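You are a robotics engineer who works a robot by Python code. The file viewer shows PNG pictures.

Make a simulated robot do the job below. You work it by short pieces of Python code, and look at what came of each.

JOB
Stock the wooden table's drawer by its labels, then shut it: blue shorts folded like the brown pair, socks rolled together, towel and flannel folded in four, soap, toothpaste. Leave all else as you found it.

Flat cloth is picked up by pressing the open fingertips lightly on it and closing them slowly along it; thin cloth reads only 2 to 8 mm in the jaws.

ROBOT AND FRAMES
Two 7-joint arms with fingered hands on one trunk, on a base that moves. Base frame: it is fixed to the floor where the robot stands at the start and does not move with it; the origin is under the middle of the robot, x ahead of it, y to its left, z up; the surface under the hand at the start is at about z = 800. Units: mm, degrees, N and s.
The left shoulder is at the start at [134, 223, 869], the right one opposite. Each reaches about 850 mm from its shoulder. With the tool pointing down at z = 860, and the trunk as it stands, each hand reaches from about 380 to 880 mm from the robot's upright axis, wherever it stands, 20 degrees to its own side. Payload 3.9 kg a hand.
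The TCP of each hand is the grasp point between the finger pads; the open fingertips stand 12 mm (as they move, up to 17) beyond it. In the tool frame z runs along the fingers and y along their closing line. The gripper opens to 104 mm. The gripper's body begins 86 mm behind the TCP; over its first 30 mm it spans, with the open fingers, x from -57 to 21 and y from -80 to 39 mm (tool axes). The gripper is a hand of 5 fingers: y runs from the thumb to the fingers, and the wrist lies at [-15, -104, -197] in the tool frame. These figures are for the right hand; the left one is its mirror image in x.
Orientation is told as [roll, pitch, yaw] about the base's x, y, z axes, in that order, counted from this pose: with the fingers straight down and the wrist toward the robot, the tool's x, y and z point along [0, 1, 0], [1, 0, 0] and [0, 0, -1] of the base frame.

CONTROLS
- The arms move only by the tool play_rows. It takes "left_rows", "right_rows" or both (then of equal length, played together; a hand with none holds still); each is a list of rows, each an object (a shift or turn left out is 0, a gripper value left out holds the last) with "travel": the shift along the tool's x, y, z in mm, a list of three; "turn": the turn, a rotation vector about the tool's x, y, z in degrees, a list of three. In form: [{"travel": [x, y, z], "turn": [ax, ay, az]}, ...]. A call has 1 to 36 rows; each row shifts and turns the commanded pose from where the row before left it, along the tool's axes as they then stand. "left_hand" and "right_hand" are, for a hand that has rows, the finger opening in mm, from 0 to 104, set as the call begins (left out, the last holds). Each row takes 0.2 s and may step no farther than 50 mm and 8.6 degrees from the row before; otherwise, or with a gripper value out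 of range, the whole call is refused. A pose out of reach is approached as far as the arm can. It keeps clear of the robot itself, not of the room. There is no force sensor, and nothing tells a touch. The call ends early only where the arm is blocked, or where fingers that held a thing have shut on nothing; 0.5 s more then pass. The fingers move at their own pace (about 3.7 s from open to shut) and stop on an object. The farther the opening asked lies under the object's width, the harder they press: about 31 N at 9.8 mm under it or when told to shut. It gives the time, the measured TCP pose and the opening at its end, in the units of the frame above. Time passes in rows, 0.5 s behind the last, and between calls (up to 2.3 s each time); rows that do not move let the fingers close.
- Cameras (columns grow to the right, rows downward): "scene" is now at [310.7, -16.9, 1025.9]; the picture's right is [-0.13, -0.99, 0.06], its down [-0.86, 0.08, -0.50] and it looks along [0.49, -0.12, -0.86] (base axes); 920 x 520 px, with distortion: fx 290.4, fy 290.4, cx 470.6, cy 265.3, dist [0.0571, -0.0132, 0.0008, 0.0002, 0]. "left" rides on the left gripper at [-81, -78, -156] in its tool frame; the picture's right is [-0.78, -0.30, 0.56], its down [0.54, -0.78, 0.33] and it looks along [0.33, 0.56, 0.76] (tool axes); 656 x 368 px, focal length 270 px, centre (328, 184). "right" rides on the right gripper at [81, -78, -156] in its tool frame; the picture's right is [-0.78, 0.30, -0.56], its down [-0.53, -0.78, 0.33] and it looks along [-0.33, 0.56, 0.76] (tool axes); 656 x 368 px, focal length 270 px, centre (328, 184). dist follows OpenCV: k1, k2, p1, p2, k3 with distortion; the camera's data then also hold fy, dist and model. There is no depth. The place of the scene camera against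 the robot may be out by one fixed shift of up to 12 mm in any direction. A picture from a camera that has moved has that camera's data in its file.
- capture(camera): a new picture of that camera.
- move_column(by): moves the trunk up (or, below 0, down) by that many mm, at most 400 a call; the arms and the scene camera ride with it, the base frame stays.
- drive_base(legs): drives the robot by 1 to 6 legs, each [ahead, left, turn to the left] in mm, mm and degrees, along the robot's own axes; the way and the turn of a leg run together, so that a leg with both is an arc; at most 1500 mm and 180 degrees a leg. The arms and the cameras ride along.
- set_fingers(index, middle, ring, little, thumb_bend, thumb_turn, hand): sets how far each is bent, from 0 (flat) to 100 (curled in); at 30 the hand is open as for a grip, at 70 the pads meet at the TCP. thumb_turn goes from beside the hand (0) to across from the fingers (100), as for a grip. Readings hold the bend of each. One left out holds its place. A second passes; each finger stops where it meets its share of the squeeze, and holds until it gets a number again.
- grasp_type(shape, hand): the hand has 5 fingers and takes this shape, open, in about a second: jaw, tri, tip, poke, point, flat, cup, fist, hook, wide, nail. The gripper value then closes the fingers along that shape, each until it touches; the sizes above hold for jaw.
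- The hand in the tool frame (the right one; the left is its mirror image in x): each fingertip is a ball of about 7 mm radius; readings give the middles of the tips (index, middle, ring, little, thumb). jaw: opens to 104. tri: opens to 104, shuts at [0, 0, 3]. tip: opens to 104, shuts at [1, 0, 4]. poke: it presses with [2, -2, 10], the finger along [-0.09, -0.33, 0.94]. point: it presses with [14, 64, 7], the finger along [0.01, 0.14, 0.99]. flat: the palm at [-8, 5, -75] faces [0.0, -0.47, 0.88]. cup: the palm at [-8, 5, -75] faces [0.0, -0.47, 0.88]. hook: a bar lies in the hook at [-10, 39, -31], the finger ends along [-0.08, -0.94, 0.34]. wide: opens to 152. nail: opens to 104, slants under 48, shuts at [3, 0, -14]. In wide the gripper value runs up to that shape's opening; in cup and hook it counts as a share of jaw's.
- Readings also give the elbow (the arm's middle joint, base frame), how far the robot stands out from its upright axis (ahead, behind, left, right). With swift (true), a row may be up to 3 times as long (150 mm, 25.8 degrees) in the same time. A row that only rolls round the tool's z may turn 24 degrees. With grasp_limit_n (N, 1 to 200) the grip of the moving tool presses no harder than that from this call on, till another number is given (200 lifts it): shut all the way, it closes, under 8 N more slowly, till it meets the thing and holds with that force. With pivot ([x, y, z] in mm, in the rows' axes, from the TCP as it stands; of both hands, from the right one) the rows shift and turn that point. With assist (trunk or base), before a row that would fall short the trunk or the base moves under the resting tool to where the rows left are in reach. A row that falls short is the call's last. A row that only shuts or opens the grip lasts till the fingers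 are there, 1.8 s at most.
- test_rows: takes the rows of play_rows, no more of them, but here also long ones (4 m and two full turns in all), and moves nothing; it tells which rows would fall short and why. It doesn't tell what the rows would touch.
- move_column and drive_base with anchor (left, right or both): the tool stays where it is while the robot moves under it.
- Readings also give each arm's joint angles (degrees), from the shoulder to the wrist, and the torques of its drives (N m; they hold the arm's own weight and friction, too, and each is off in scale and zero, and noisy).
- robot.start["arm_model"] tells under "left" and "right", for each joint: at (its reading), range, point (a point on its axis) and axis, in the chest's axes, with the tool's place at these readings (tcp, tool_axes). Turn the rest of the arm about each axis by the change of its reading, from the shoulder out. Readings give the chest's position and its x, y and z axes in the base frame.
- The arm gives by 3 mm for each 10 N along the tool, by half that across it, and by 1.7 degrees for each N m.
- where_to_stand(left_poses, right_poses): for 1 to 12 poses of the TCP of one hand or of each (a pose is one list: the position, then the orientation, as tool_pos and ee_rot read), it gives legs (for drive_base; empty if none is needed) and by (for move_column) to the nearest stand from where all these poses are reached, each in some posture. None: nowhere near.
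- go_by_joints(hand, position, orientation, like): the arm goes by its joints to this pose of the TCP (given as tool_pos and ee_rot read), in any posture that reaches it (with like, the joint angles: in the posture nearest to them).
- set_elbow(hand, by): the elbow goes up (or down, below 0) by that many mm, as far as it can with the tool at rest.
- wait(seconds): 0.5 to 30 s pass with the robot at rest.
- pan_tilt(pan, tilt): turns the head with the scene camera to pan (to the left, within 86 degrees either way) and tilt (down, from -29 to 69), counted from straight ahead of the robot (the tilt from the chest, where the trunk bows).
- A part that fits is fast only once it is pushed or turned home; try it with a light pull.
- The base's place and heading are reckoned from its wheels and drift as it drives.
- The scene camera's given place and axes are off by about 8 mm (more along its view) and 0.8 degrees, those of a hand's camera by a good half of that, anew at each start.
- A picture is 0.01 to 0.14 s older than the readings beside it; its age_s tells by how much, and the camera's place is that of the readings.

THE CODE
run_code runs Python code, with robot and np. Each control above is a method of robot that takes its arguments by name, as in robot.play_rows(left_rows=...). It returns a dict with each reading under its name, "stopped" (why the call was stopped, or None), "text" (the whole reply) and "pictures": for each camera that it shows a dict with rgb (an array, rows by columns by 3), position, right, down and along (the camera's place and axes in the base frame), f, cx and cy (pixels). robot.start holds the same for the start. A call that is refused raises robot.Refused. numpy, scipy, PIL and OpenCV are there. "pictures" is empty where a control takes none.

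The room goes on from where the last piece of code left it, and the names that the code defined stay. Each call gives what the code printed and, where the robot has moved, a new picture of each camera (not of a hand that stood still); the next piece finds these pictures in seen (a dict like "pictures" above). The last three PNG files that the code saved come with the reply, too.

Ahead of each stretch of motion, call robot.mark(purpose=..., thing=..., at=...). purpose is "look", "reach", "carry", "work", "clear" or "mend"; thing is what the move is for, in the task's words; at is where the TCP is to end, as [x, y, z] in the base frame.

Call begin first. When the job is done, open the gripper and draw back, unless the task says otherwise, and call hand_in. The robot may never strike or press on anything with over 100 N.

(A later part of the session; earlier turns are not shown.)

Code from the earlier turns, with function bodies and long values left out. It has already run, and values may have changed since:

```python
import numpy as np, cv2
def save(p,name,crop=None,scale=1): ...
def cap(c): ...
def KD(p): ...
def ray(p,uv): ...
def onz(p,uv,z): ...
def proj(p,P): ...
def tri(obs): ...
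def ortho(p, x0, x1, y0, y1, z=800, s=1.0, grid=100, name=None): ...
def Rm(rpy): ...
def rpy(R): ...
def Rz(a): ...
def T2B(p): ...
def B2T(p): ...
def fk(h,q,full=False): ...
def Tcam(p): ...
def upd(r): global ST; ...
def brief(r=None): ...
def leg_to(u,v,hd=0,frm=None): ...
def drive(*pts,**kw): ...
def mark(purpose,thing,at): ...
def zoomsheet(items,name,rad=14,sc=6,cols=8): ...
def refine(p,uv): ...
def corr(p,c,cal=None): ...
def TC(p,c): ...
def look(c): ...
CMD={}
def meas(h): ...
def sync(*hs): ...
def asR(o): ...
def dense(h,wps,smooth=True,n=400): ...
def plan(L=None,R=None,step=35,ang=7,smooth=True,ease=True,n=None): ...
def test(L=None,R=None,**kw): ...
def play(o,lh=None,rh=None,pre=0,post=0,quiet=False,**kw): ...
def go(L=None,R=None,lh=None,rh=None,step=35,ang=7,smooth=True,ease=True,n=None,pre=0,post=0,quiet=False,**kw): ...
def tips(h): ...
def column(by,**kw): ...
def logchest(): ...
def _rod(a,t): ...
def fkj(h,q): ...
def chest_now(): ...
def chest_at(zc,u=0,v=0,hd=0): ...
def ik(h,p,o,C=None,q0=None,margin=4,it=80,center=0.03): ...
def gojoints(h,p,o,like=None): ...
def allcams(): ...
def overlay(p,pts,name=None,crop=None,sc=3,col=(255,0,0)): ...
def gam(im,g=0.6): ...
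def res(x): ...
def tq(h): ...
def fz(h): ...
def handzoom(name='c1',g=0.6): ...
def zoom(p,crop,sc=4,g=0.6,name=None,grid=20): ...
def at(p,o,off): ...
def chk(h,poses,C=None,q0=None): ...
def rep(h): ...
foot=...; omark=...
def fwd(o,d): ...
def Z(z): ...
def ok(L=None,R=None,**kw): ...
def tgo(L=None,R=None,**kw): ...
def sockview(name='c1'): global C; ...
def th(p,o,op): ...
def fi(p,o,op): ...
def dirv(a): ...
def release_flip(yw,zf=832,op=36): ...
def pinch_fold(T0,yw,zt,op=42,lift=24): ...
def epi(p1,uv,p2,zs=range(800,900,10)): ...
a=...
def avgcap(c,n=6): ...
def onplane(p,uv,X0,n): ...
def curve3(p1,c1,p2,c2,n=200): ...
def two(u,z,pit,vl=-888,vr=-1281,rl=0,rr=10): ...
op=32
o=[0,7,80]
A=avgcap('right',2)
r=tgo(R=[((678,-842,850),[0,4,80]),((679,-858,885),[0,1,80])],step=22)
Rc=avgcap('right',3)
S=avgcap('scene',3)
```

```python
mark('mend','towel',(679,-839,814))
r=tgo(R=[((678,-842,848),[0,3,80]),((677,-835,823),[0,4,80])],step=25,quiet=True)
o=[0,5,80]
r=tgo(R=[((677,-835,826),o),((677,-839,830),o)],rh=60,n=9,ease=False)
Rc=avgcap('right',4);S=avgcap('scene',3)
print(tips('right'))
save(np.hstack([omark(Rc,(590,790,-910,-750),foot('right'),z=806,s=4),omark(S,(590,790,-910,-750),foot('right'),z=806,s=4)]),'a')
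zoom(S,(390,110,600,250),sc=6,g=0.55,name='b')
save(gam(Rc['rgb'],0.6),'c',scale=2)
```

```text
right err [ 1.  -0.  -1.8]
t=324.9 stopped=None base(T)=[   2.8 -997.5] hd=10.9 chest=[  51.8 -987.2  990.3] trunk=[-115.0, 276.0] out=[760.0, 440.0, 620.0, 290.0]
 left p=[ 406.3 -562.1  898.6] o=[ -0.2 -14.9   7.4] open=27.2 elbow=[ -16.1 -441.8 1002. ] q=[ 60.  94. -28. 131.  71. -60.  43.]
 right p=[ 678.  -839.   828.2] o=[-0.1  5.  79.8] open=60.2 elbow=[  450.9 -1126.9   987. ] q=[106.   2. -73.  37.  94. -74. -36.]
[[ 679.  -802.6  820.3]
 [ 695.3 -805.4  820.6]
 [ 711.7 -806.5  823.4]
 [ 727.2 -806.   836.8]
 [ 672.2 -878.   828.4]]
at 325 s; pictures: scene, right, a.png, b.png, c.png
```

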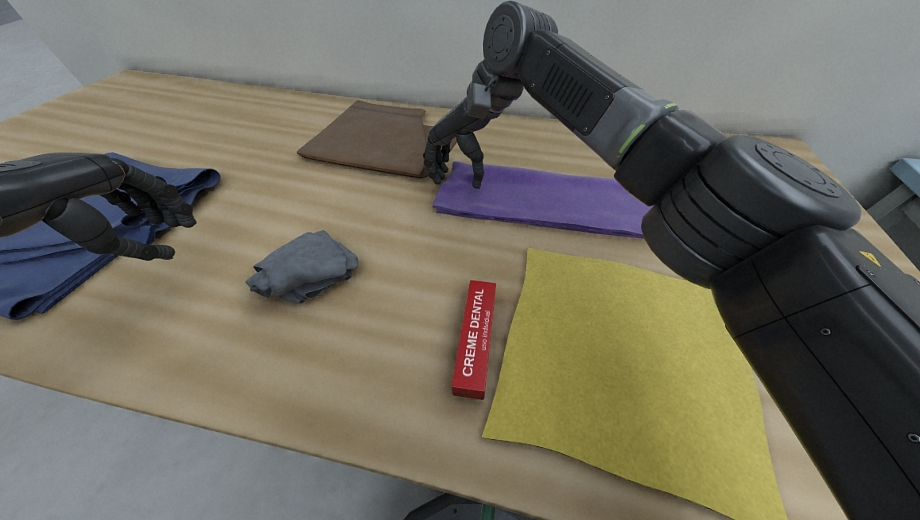

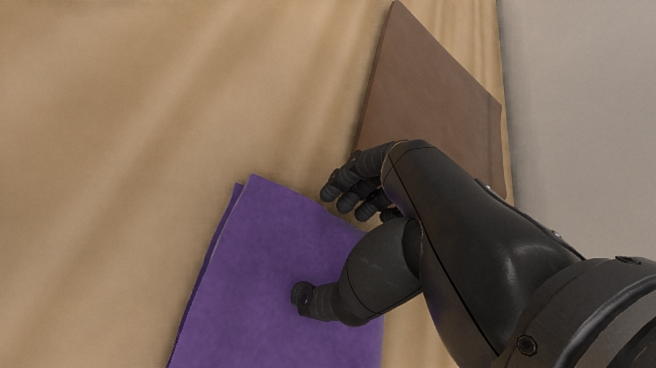

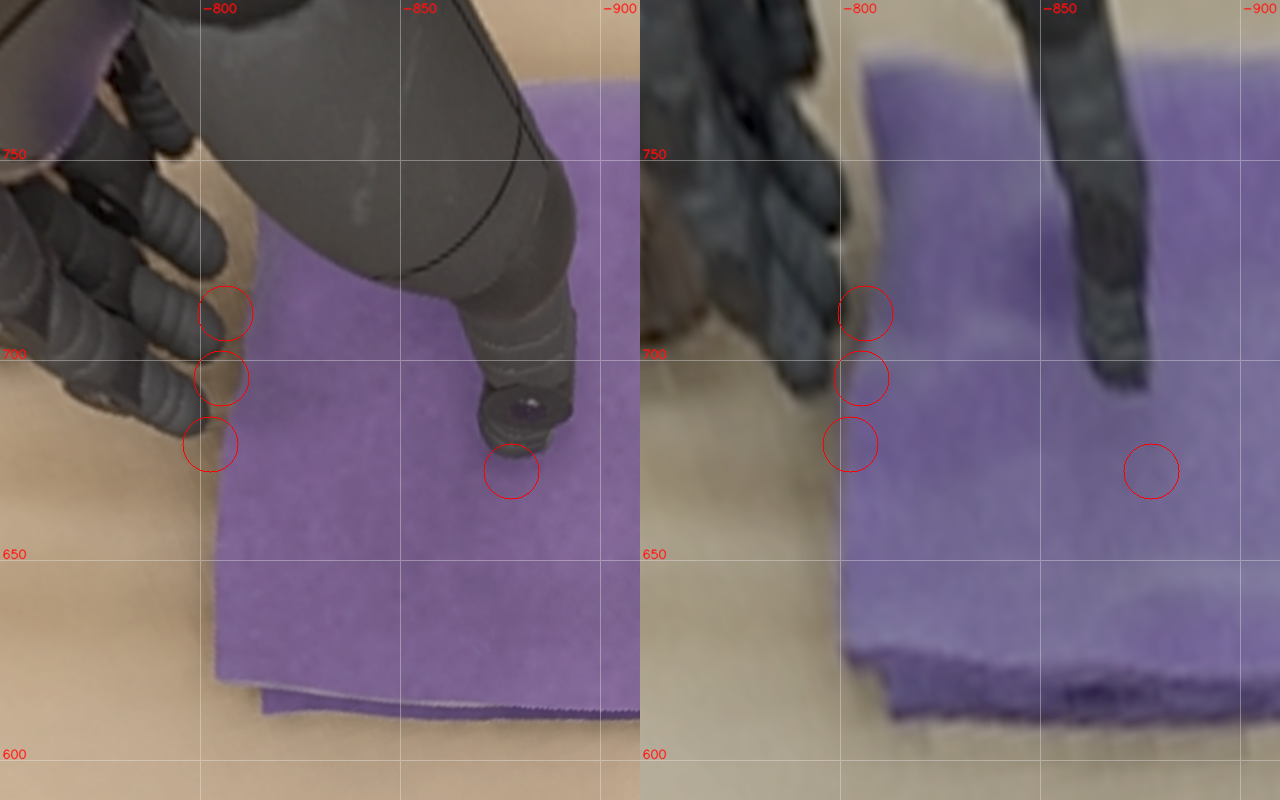

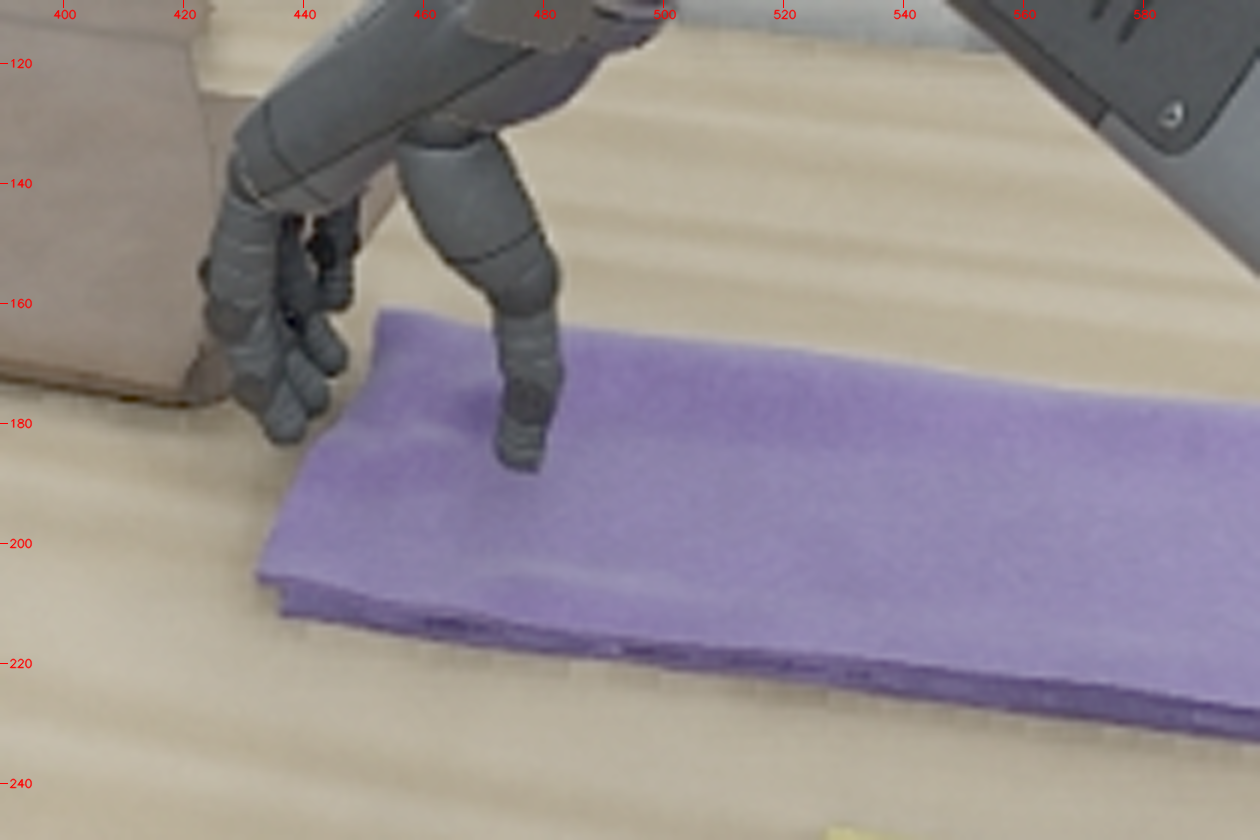

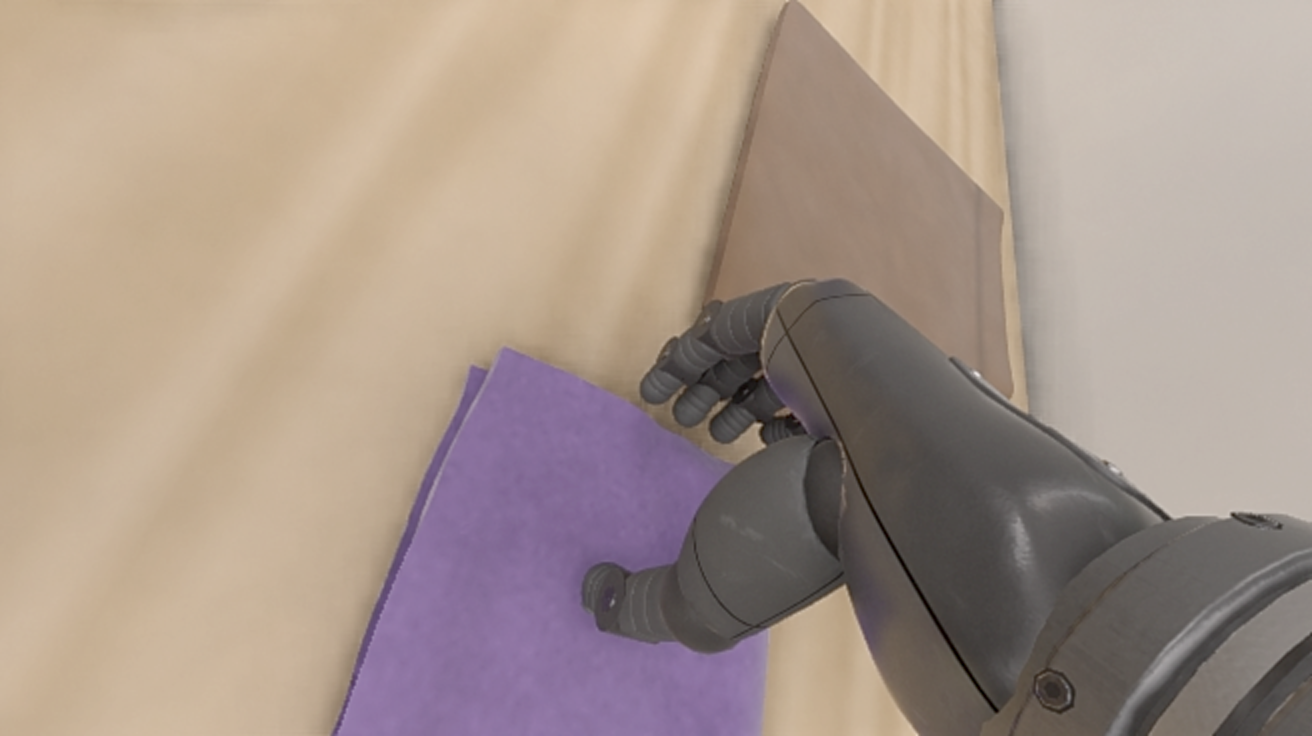

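```python
o=[0,4.5,80];op=70
p0=np.array([684,-838.5,812.6])
r=tgo(R=[((683,-838.5,826),o),(p0,o)],rh=op,n=5,quiet=True);rep('right')
r=tgo(R=[(p0-dirv(80)*19+Z(-0.3),[0,6,80])],rh=32,n=7,ease=False,quiet=True);rep('right')
Rc=avgcap('right',4);S=avgcap('scene',4)
zoom(S,(410,130,540,240),sc=8,g=0.55,name='b')
save(gam(Rc['rgb'][120:368,150:450],0.5),'c',scale=4)
```

```text
right cmd [ 684.  -838.5  812.6] err [1.4 0.1 2.3] open 69.1 tq [21.1 -1.5  3.3  1.2]
[[ 687.5 -796.   807.2]
 [ 703.9 -799.8  808.6]
 [ 719.5 -801.3  811.2]
 [ 677.1 -881.   815.4]]
right cmd [ 680.7 -857.2  812.3] err [1.  1.4 0.8] open 21.4 tq [22.7  0.5  4.   0.7]
[[ 677.9 -841.1  808.6]
 [ 694.6 -842.4  808.9]
 [ 710.9 -847.1  810.8]
 [ 678.9 -865.6  813.8]]
at 328 s; pictures: scene, right, b.png, c.png
```

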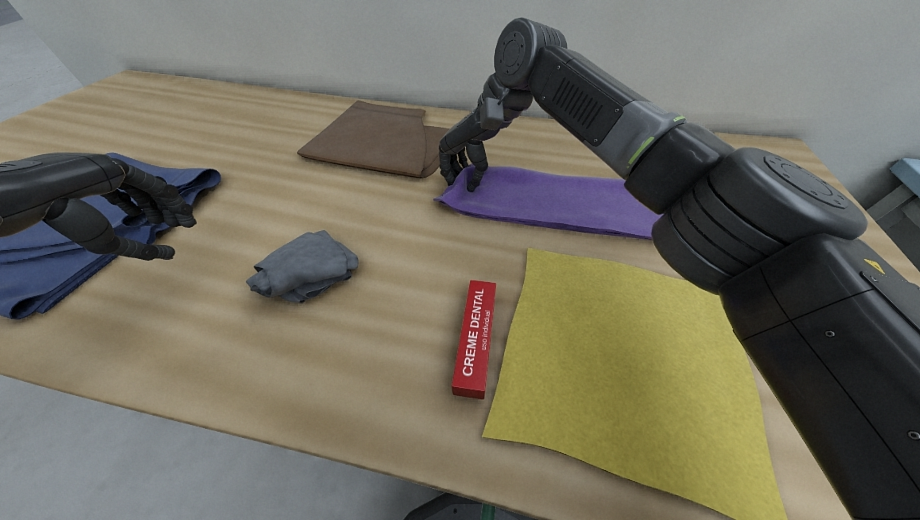

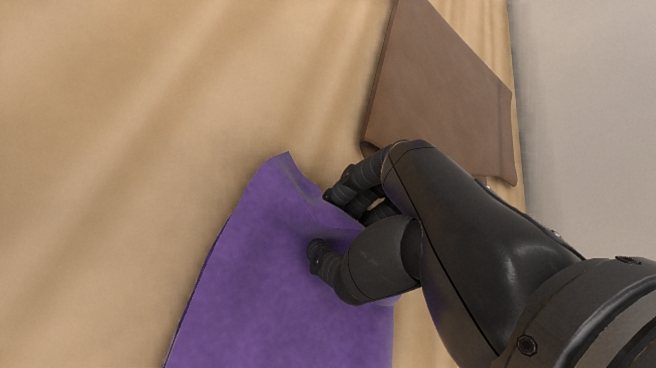

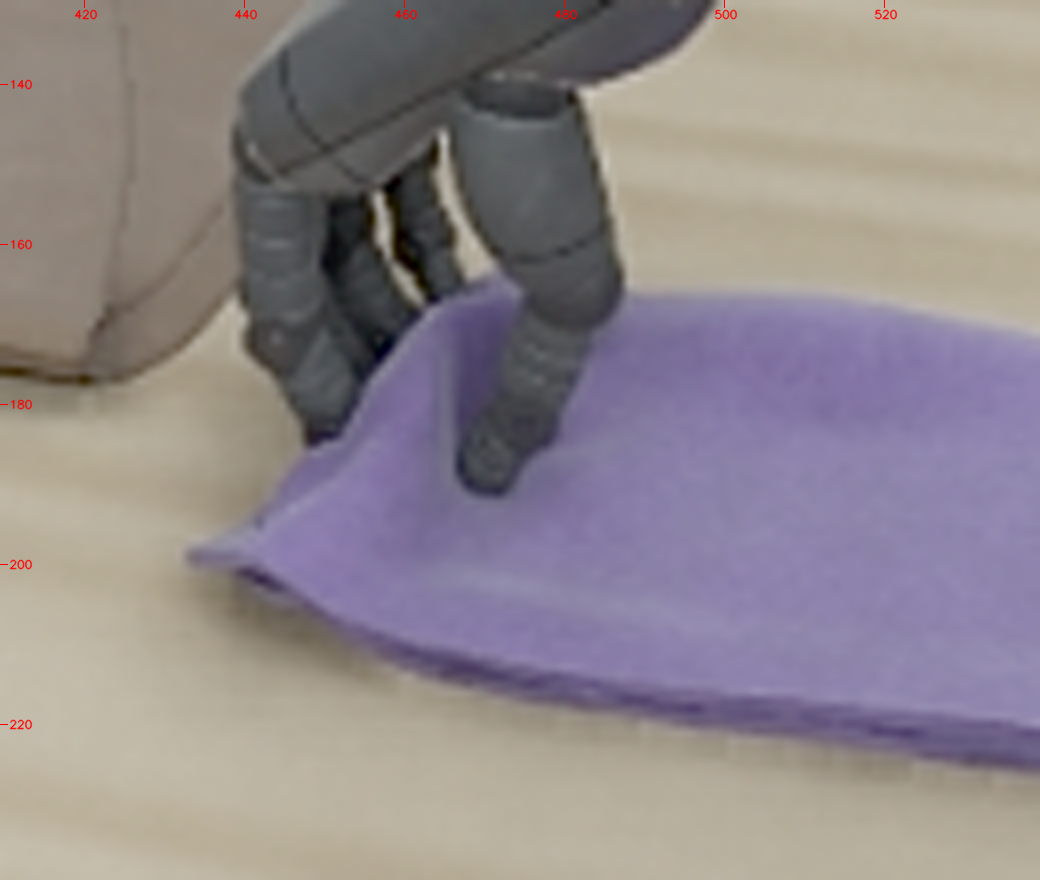

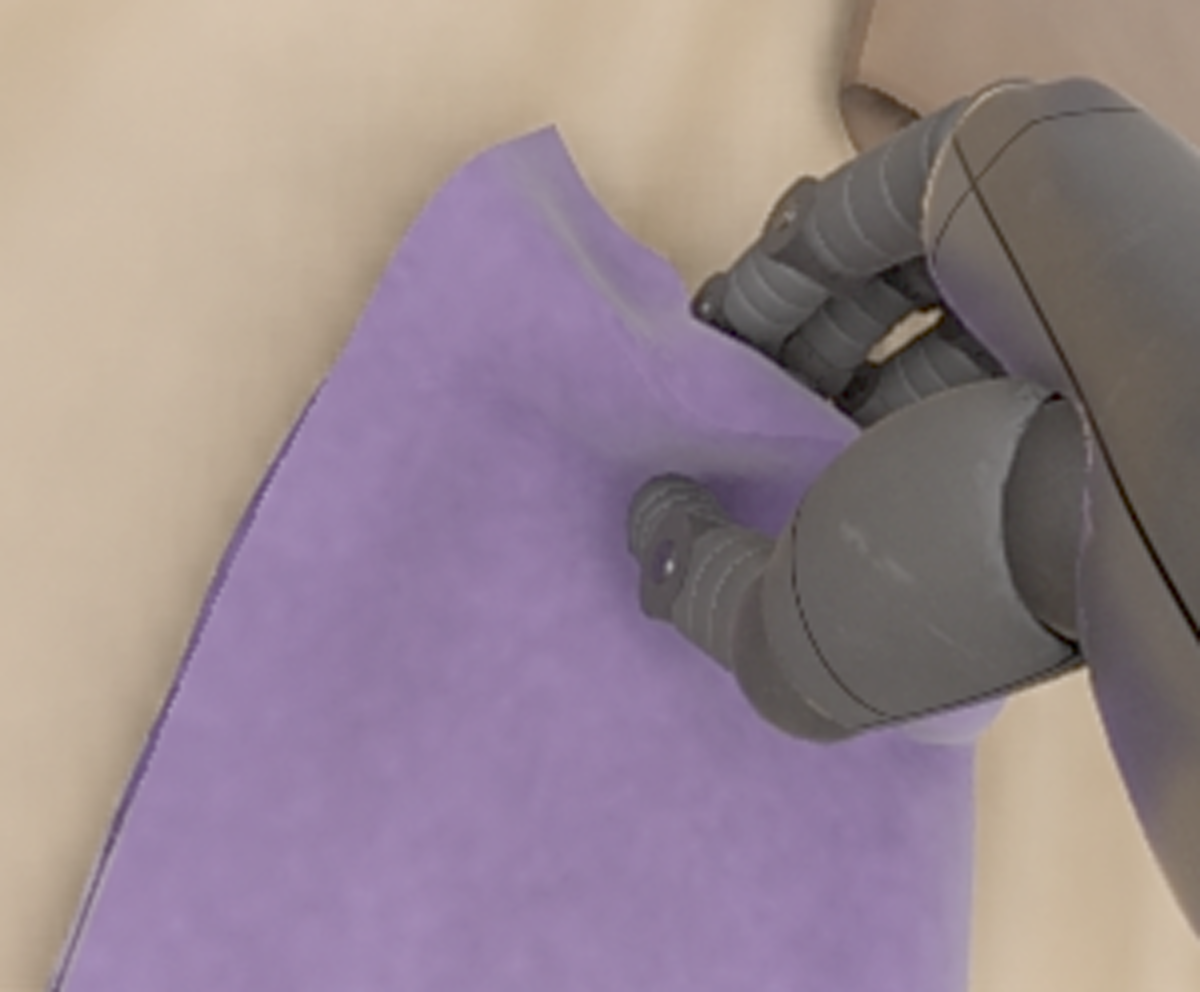

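```python
p=CMD['right'][0]
r=tgo(R=[(p-dirv(80)*2+Z(0.5),[0,6,80])],rh=0,n=4,ease=False,post=2,quiet=True);rep('right')
mark('work','towel',(684,-1270,836))
r=tgo(R=[((680,-864,850),[0,4,80]),((681,-876,905),[0,1,80])],step=25)
Rc=avgcap('right',3);S=avgcap('scene',4)
zoom(S,(410,90,600,250),sc=6,g=0.55,name='b')
save(gam(Rc['rgb'][100:368,130:450],0.5),'c',scale=3.5)
```

```text
right cmd [ 680.4 -859.2  812.8] err [1.1 0.9 1. ] open 5.8 tq [22.2 -0.2  3.4  1.6]
[[ 678.5 -847.4  808.5]
 [ 694.7 -850.3  808.3]
 [ 710.2 -857.1  811.8]
 [ 681.1 -864.7  813.6]]
right err [ 1.  -0.7 -1.3]
t=331.7 stopped=None base(T)=[   2.8 -997.5] hd=10.9 chest=[  52.  -987.4  989.6] trunk=[-115.0, 276.0] out=[760.0, 440.0, 620.0, 330.0]
 left p=[ 406.2 -562.1  898.9] o=[ -0.2 -14.9   7.4] open=27.2 elbow=[ -16.1 -441.8 1002. ] q=[ 60.  94. -28. 131.  71. -60.  42.]
 right p=[ 682.  -876.7  903.7] o=[ 0.   1.1 80. ] open=4.2 elbow=[  455.5 -1167.1  1016. ] q=[111.   9. -70.  42.  98. -78. -35.]
at 332 s; pictures: scene, right, b.png, c.png
```

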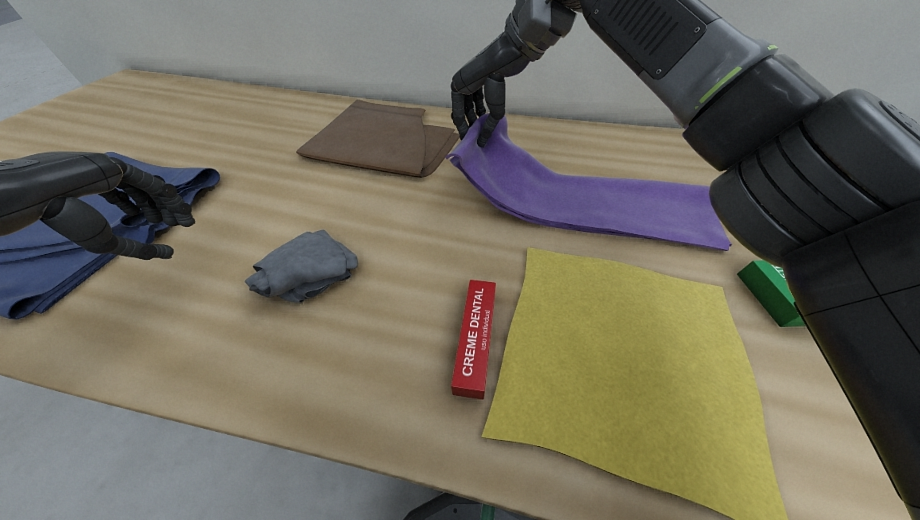

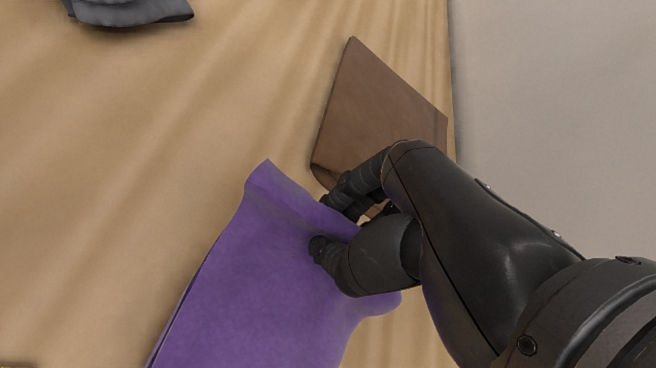

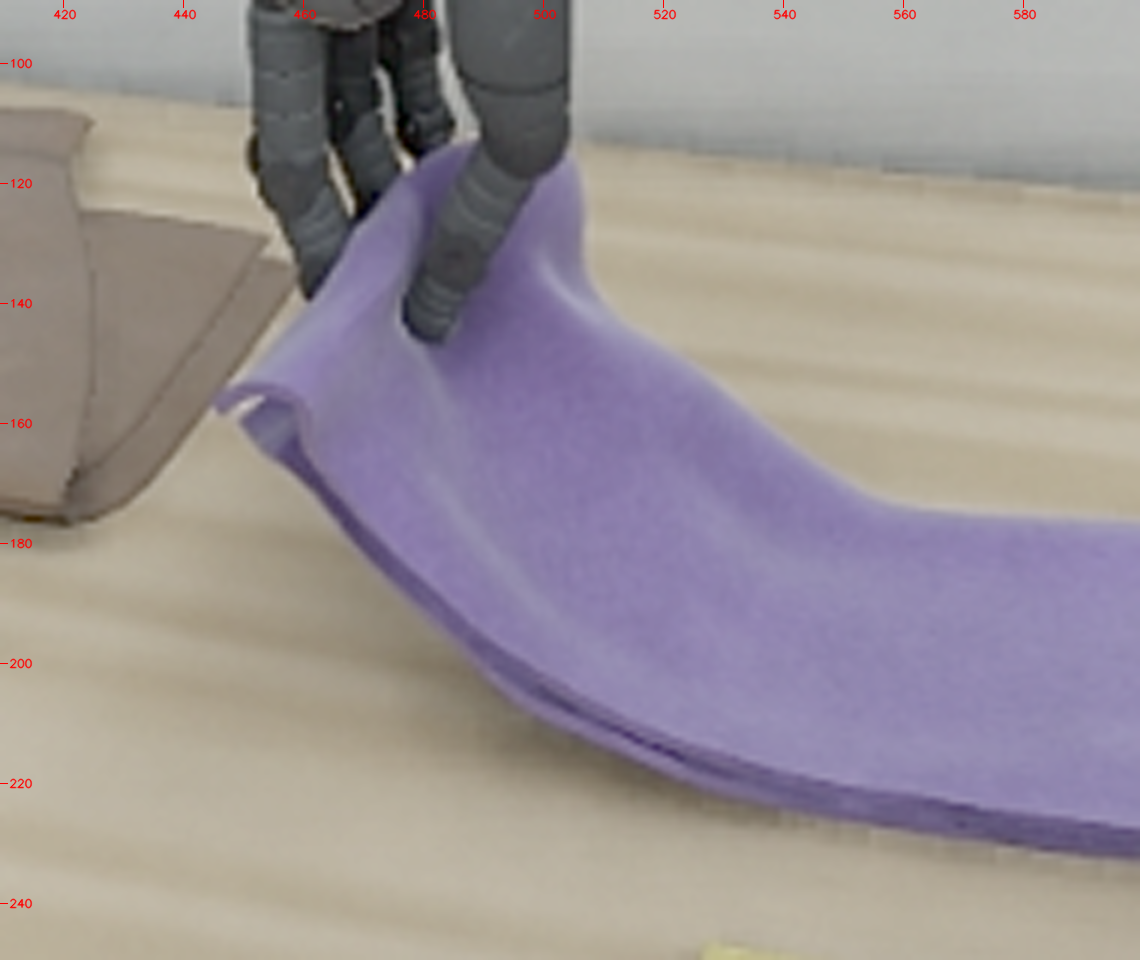

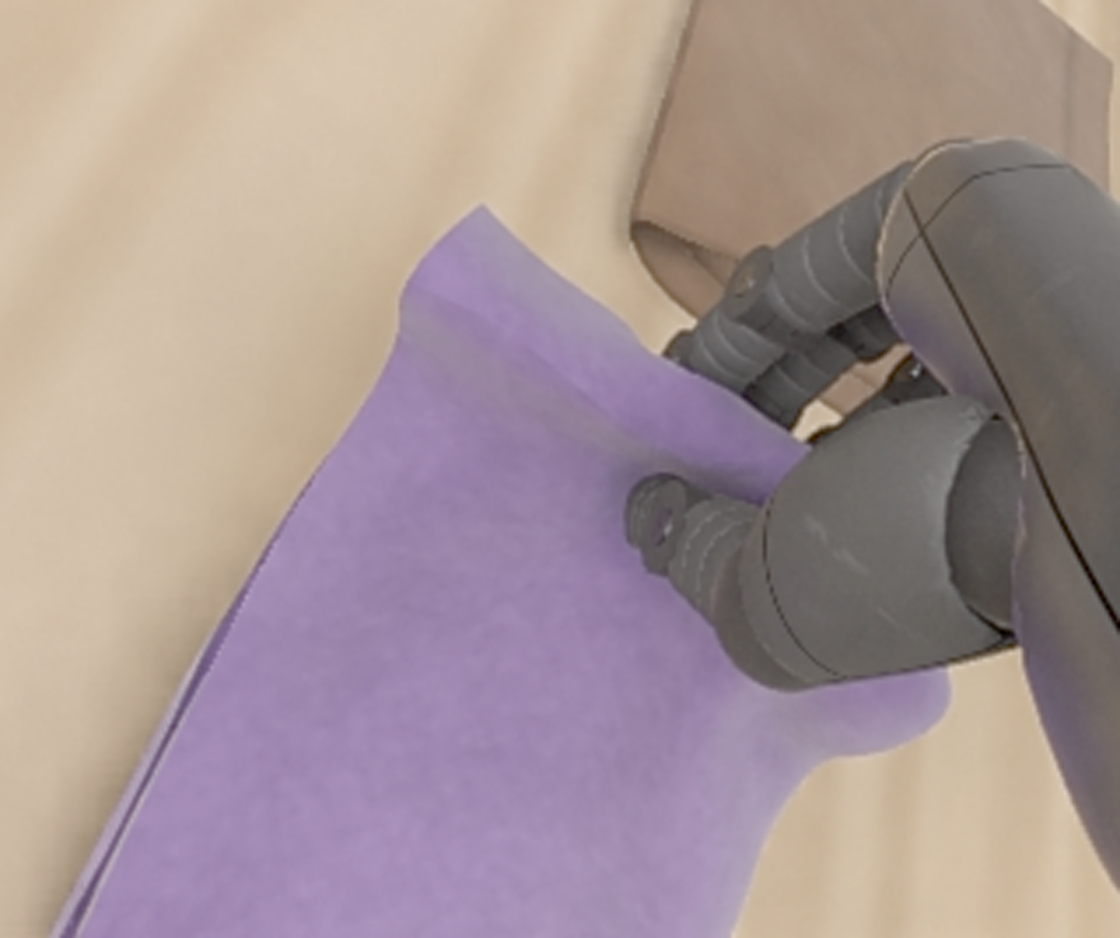

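```python
for uv,z in [((727,249.5),808),((730,245),803),((600,233.5),803),((600,179),818),((700,185),818)]: print(onz(S,uv,z))
zoom(S,(640,160,780,280),sc=7,g=0.55,name='b')
W=[((683,-915,945),[0,-2,81]),((685,-975,982),[0,-7,82]),((686,-1052,997),[0,-14,83])]
W2=[((686,-1130,972),[0,-23,83]),((686,-1195,912),[0,-32,83]),((686,-1226,840),[0,-38,83])]
chk('right',W+W2)
print(ok(R=W+W2))
```

```text
[  606.5 -1280.7   808. ]
[  623. -1293.   803.]
[  612.2 -1097.4   803. ]
[  745.  -1101.5   818. ]
[  756.3 -1275.5   818. ]
   r [ 683 -915  945] [0, -2, 81] err 0.0 [111.  13. -61.  45.  96. -84. -37.] elb [  456. -1192.  1019.] wr [  680. -1027.  1138.]
   r [ 685 -975  982] [0, -7, 82] err 0.0 [111.  21. -55.  49.  99. -87. -39.] elb [  454. -1239.  1019.] wr [  682. -1104.  1165.]
   r [  686 -1052   997] [0, -14, 83] err 0.2 [107.  31. -49.  53. 104. -90. -45.] elb [  443. -1296.  1003.] wr [  682. -1202.  1163.]
   r [  686 -1130   972] [0, -23, 83] err 0.0 [ 97.  40. -38.  56. 109. -91. -52.] elb [  422. -1348.   960.] wr [  680. -1304.  1113.]
   r [  686 -1195   912] [0, -32, 83] err 0.0 [ 83.  44. -24.  53. 112. -93. -64.] elb [  398. -1373.   907.] wr [  677. -1388.  1024.]
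   r [  686 -1226   840] [0, -38, 83] err 0.0 [ 73.  43. -14.  46. 111. -96. -76.] elb [  386. -1370.   867.] wr [  676. -1430.   931.]
True
at 332 s; pictures: scene, b.png
```

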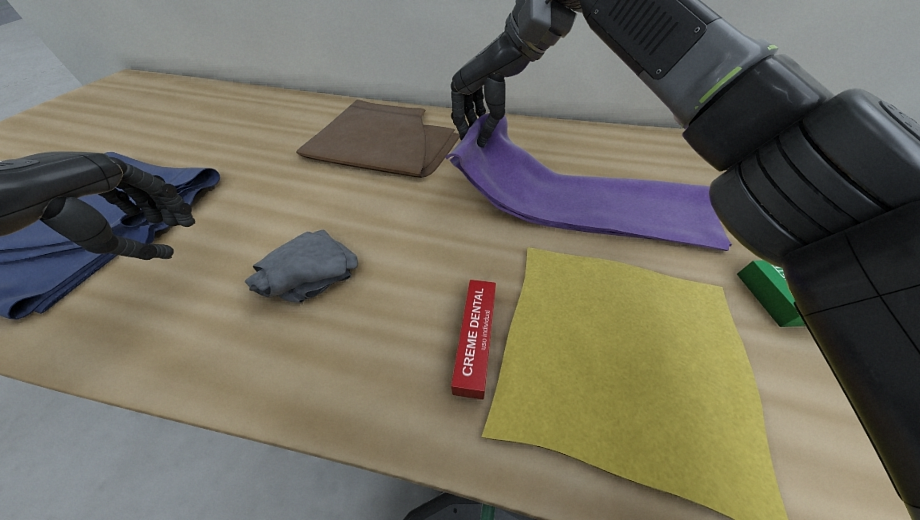

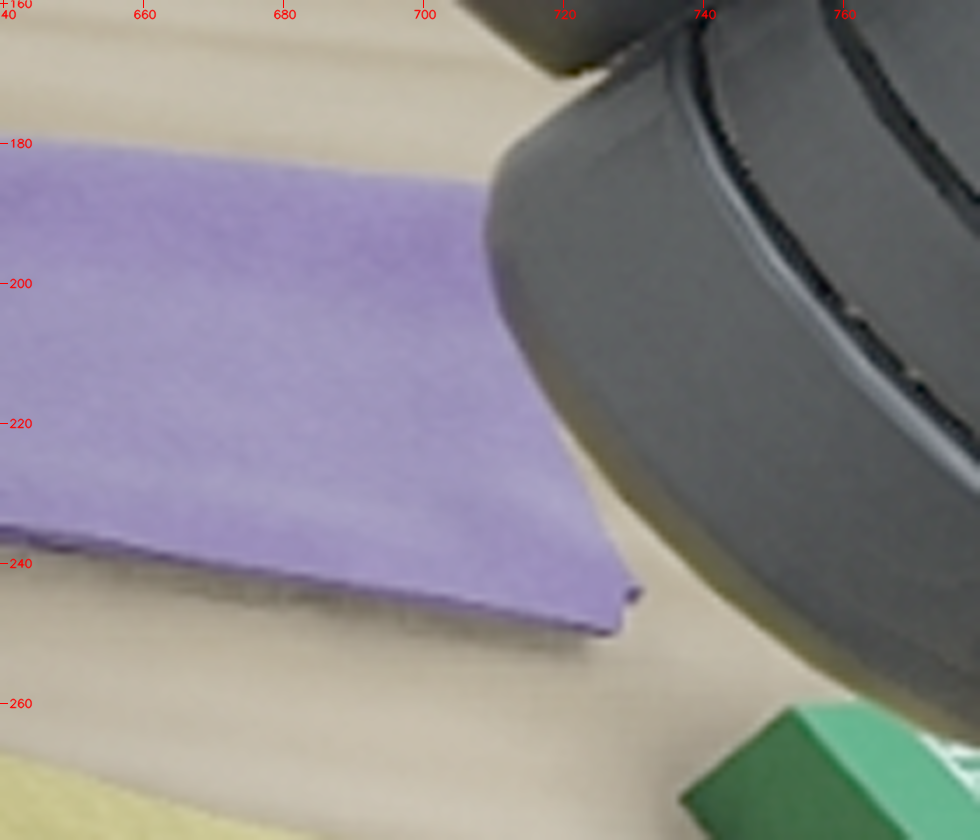

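```python
W=[((683,-912,945),[0,-2,81]),((685,-968,982),[0,-7,82]),((686,-1042,996),[0,-14,83]),((686,-1120,972),[0,-22,83]),((686,-1178,918),[0,-29,83])]
r=tgo(R=W,step=28)
Rc=avgcap('right',3);S=avgcap('scene',4)
zoom(S,(500,90,800,290),sc=4,g=0.55,name='b')
save(gam(Rc['rgb'],0.55),'c',scale=2)
```

```text
right err [ 1.7 -0.6 -1.7]
t=335.7 stopped=None base(T)=[   2.8 -997.5] hd=10.9 chest=[  51.1 -989.1  991.5] trunk=[-115.0, 276.0] out=[690.0, 440.0, 620.0, 540.0]
 left p=[ 406.6 -562.9  898.9] o=[ -0.1 -14.9   7.4] open=27.2 elbow=[ -17.1 -441.5 1003. ] q=[ 60.  94. -28. 131.  71. -59.  42.]
 right p=[  687.7 -1178.6   916.3] o=[  0.1 -28.9  82.9] open=2.6 elbow=[  393.6 -1391.8   938. ] q=[ 91.  49. -44.  56. 123. -85. -64.]
at 336 s; pictures: scene, right, b.png, c.png
```

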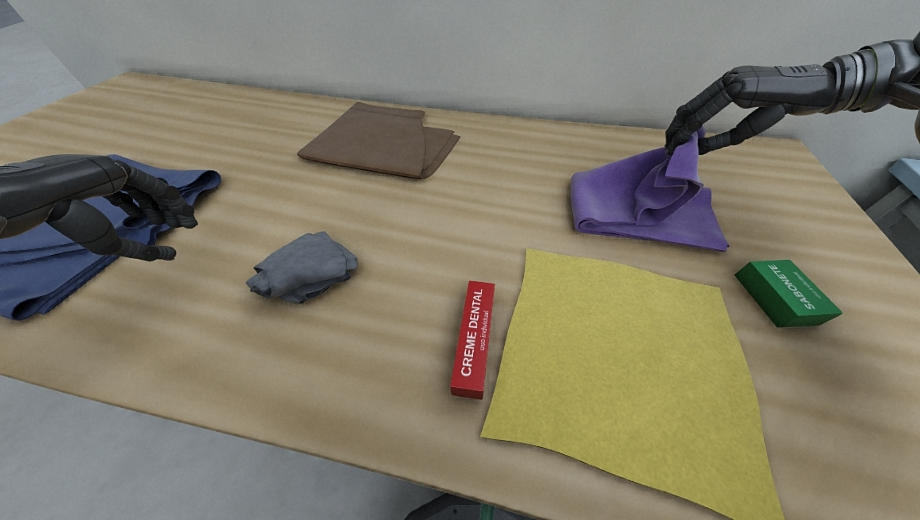

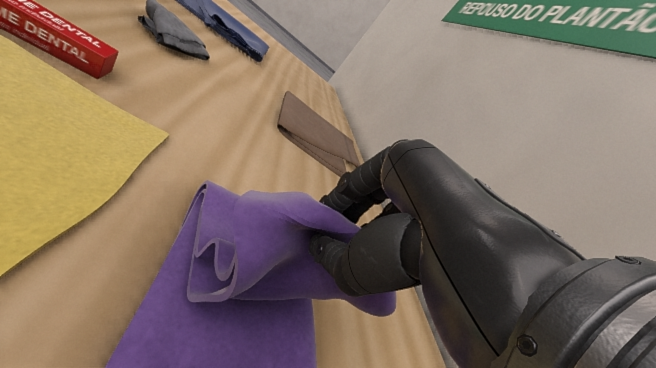

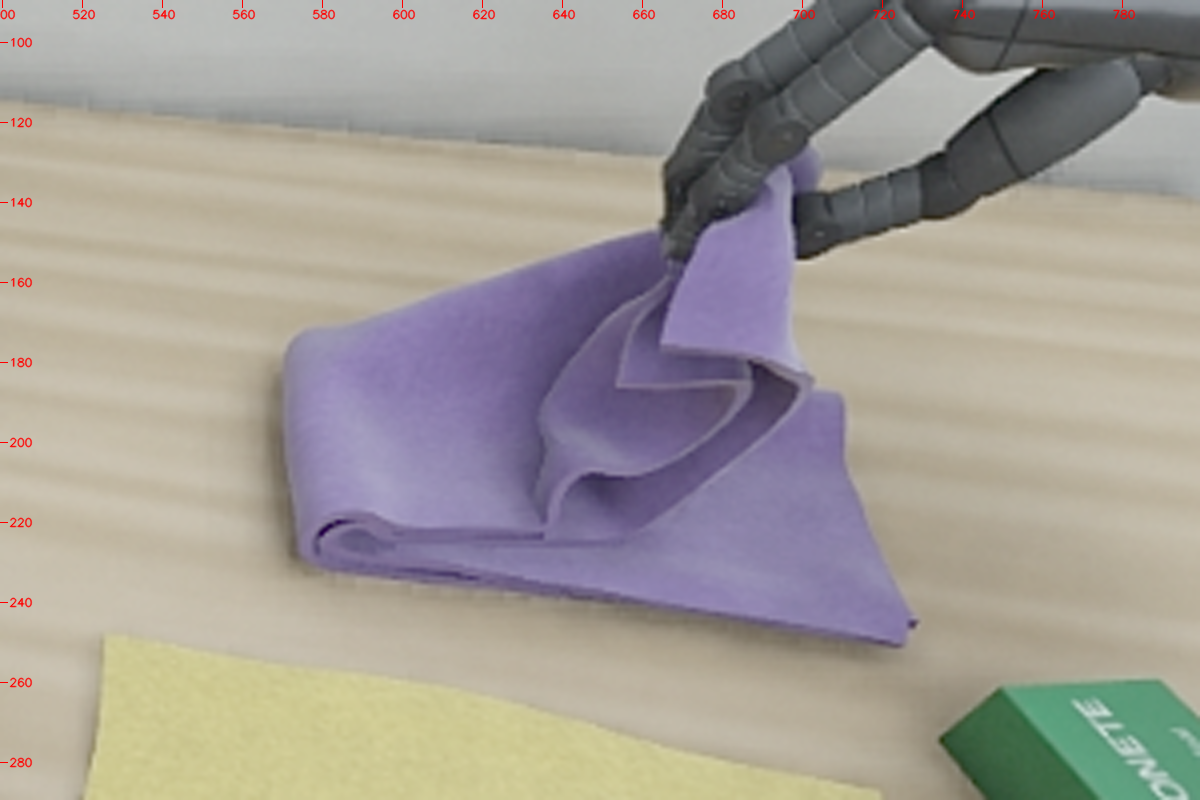

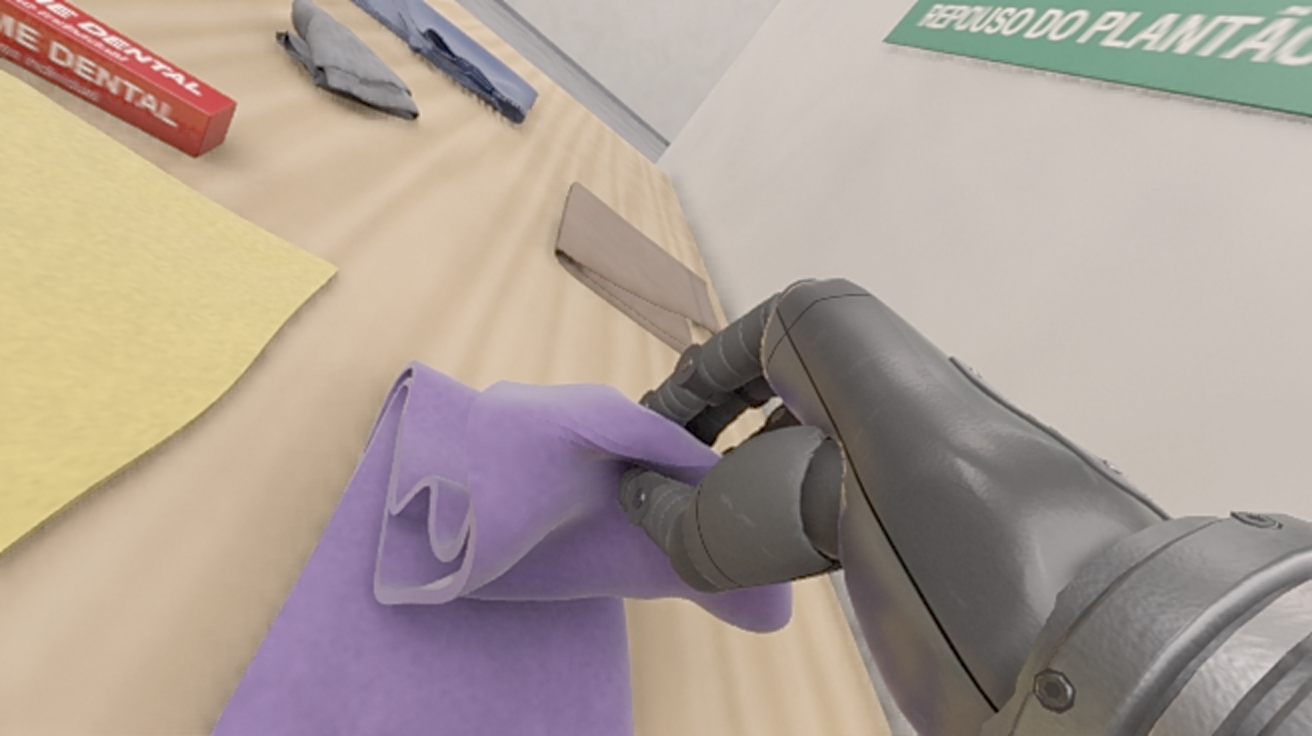

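```python
print('fold near',onz(S,(577,226),812),'fold far',onz(S,(572,176),822),'right end',onz(S,(727,249.5),808),onz(S,(709,187.5),815),onz(S,(658,224),812),onz(S,(636,224),814))
print(tri([(S,(657,224)),(Rc,(189,300))]),tri([(S,(701,184)),(Rc,(235,296))]),tri([(S,(687,184)),(Rc,(225,279))]),tri([(S,(636,224)),(Rc,(197,255))]),tri([(S,(583,219)),(Rc,(207,182))]))
save(gam(ortho(S,560,860,-1380,-980,z=812,s=3,grid=50),0.7),'a')
save(gam(ortho(Rc,560,860,-1380,-980,z=812,s=3,grid=50),0.7),'b')
print(tips('right'))
```

```text
fold near [  617.1 -1060.2   812. ] fold far [  745.3 -1051.3   822. ] right end [  609.3 -1285.    808. ] [  760.7 -1296.8   815. ] [  646.2 -1191.7   812. ] [  637.4 -1155.4   814. ]
(array([  638.9, -1188.1,   815.6]), [2.1, 2.1]) (array([  649.6, -1217.3,   885.2]), [6.3, 6.3]) (array([  646.5, -1201.6,   881.1]), [10.3, 10.3]) (array([  631.1, -1152.1,   819.6]), [0.1, 0.1]) (array([  615.6, -1065.4,   828.4]), [1.3, 1.3])
[[  683.4 -1166.1   917.7]
 [  699.1 -1168.4   917.4]
 [  716.5 -1178.1   917.1]
 [  729.2 -1185.6   928.7]
 [  687.4 -1181.8   912.7]]
at 336 s; pictures: a.png, b.png
```

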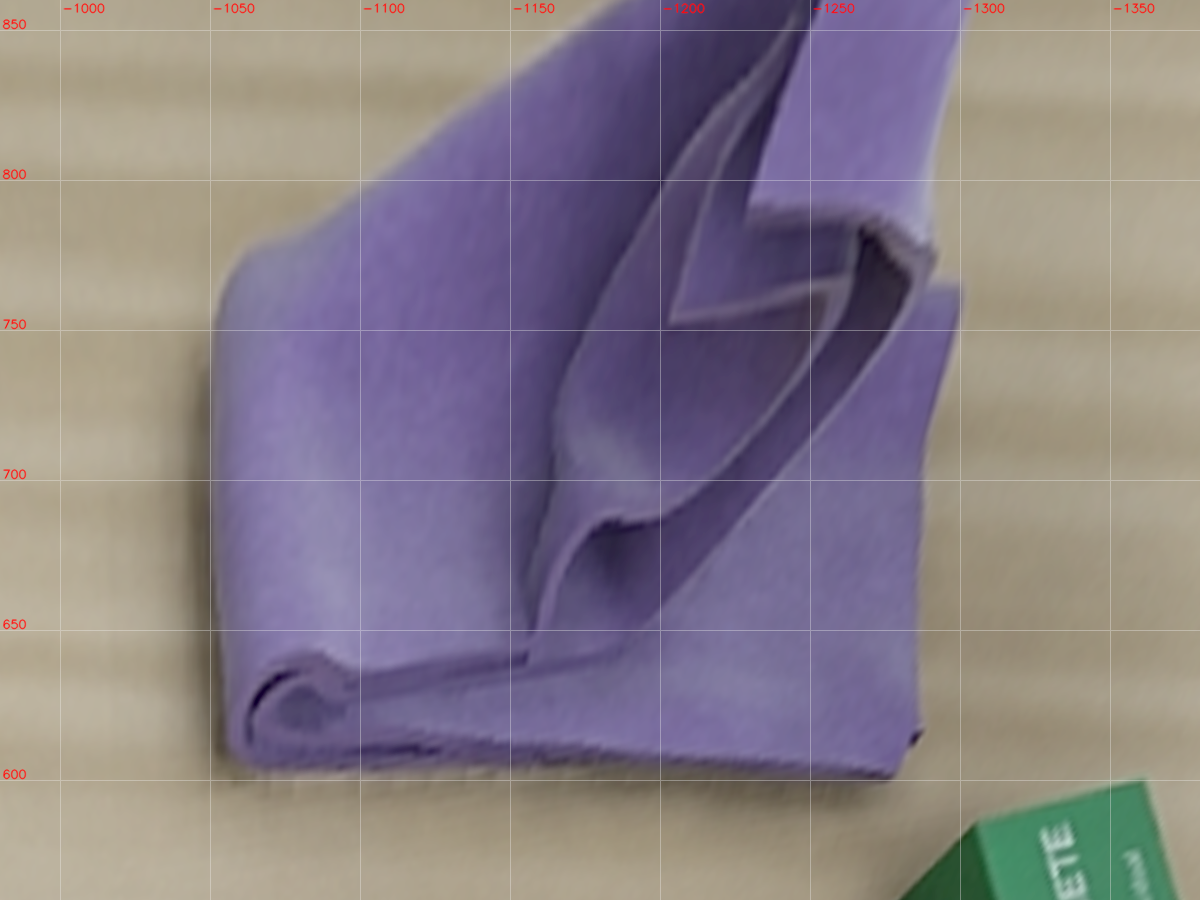

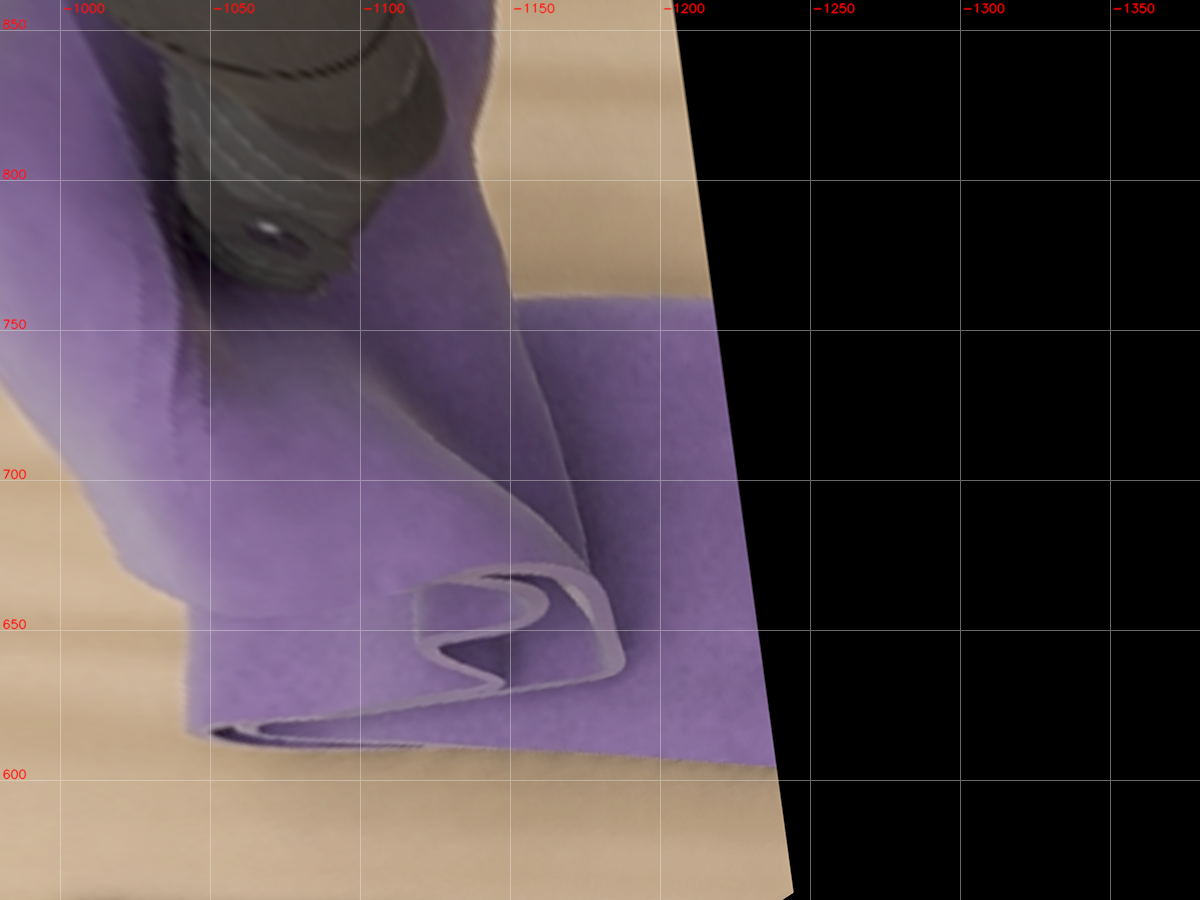

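```python
r=tgo(R=[((684,-1208,888),[0,-33,84]),((682,-1229,852),[0,-36,85])],step=22,quiet=True)
S0=avgcap('scene',3);R0=avgcap('right',2)
brief()
a=zoom(S0,(540,110,800,270),sc=5,g=0.55)
save(a,'a');save(gam(R0['rgb'],0.55),'c',scale=2)
```

```text
Traceback (most recent call last):
  File "code105", line 3, in <module>
    brief()
    ~~~~~^^
  File "code6", line 13, in brief
    s+='\n %s p=%s o=%s open=%s elbow=%s q=%s'%(h,B2T(ST[h+'_tool_pos']),rpy(Rz(-TH)@Rm(ST[h+'_ee_rot'])),ST[h+'_opening'],B2T(ST[h+'_elbow']),np.array(ST[h+'_joint angles']).round(0))
                                                                                     ~~^^^^^^^^^^^^^^^^^
  File "code5", line 5, in Rm
    def Rm(rpy): return Rot.from_euler('xyz',rpy,degrees=True).as_matrix()@R0
                        ~~~~~~~~~~~~~~~~~~~~~~~~~~~~~~~~~~~~~~~~~~~~~~~~~~^~~
ValueError: matmul: Input operand 1 does not have enough dimensions (has 0, gufunc core with signature (n?,k),(k,m?)->(n?,m?) requires 1)
at 338 s; pictures: scene, right
```

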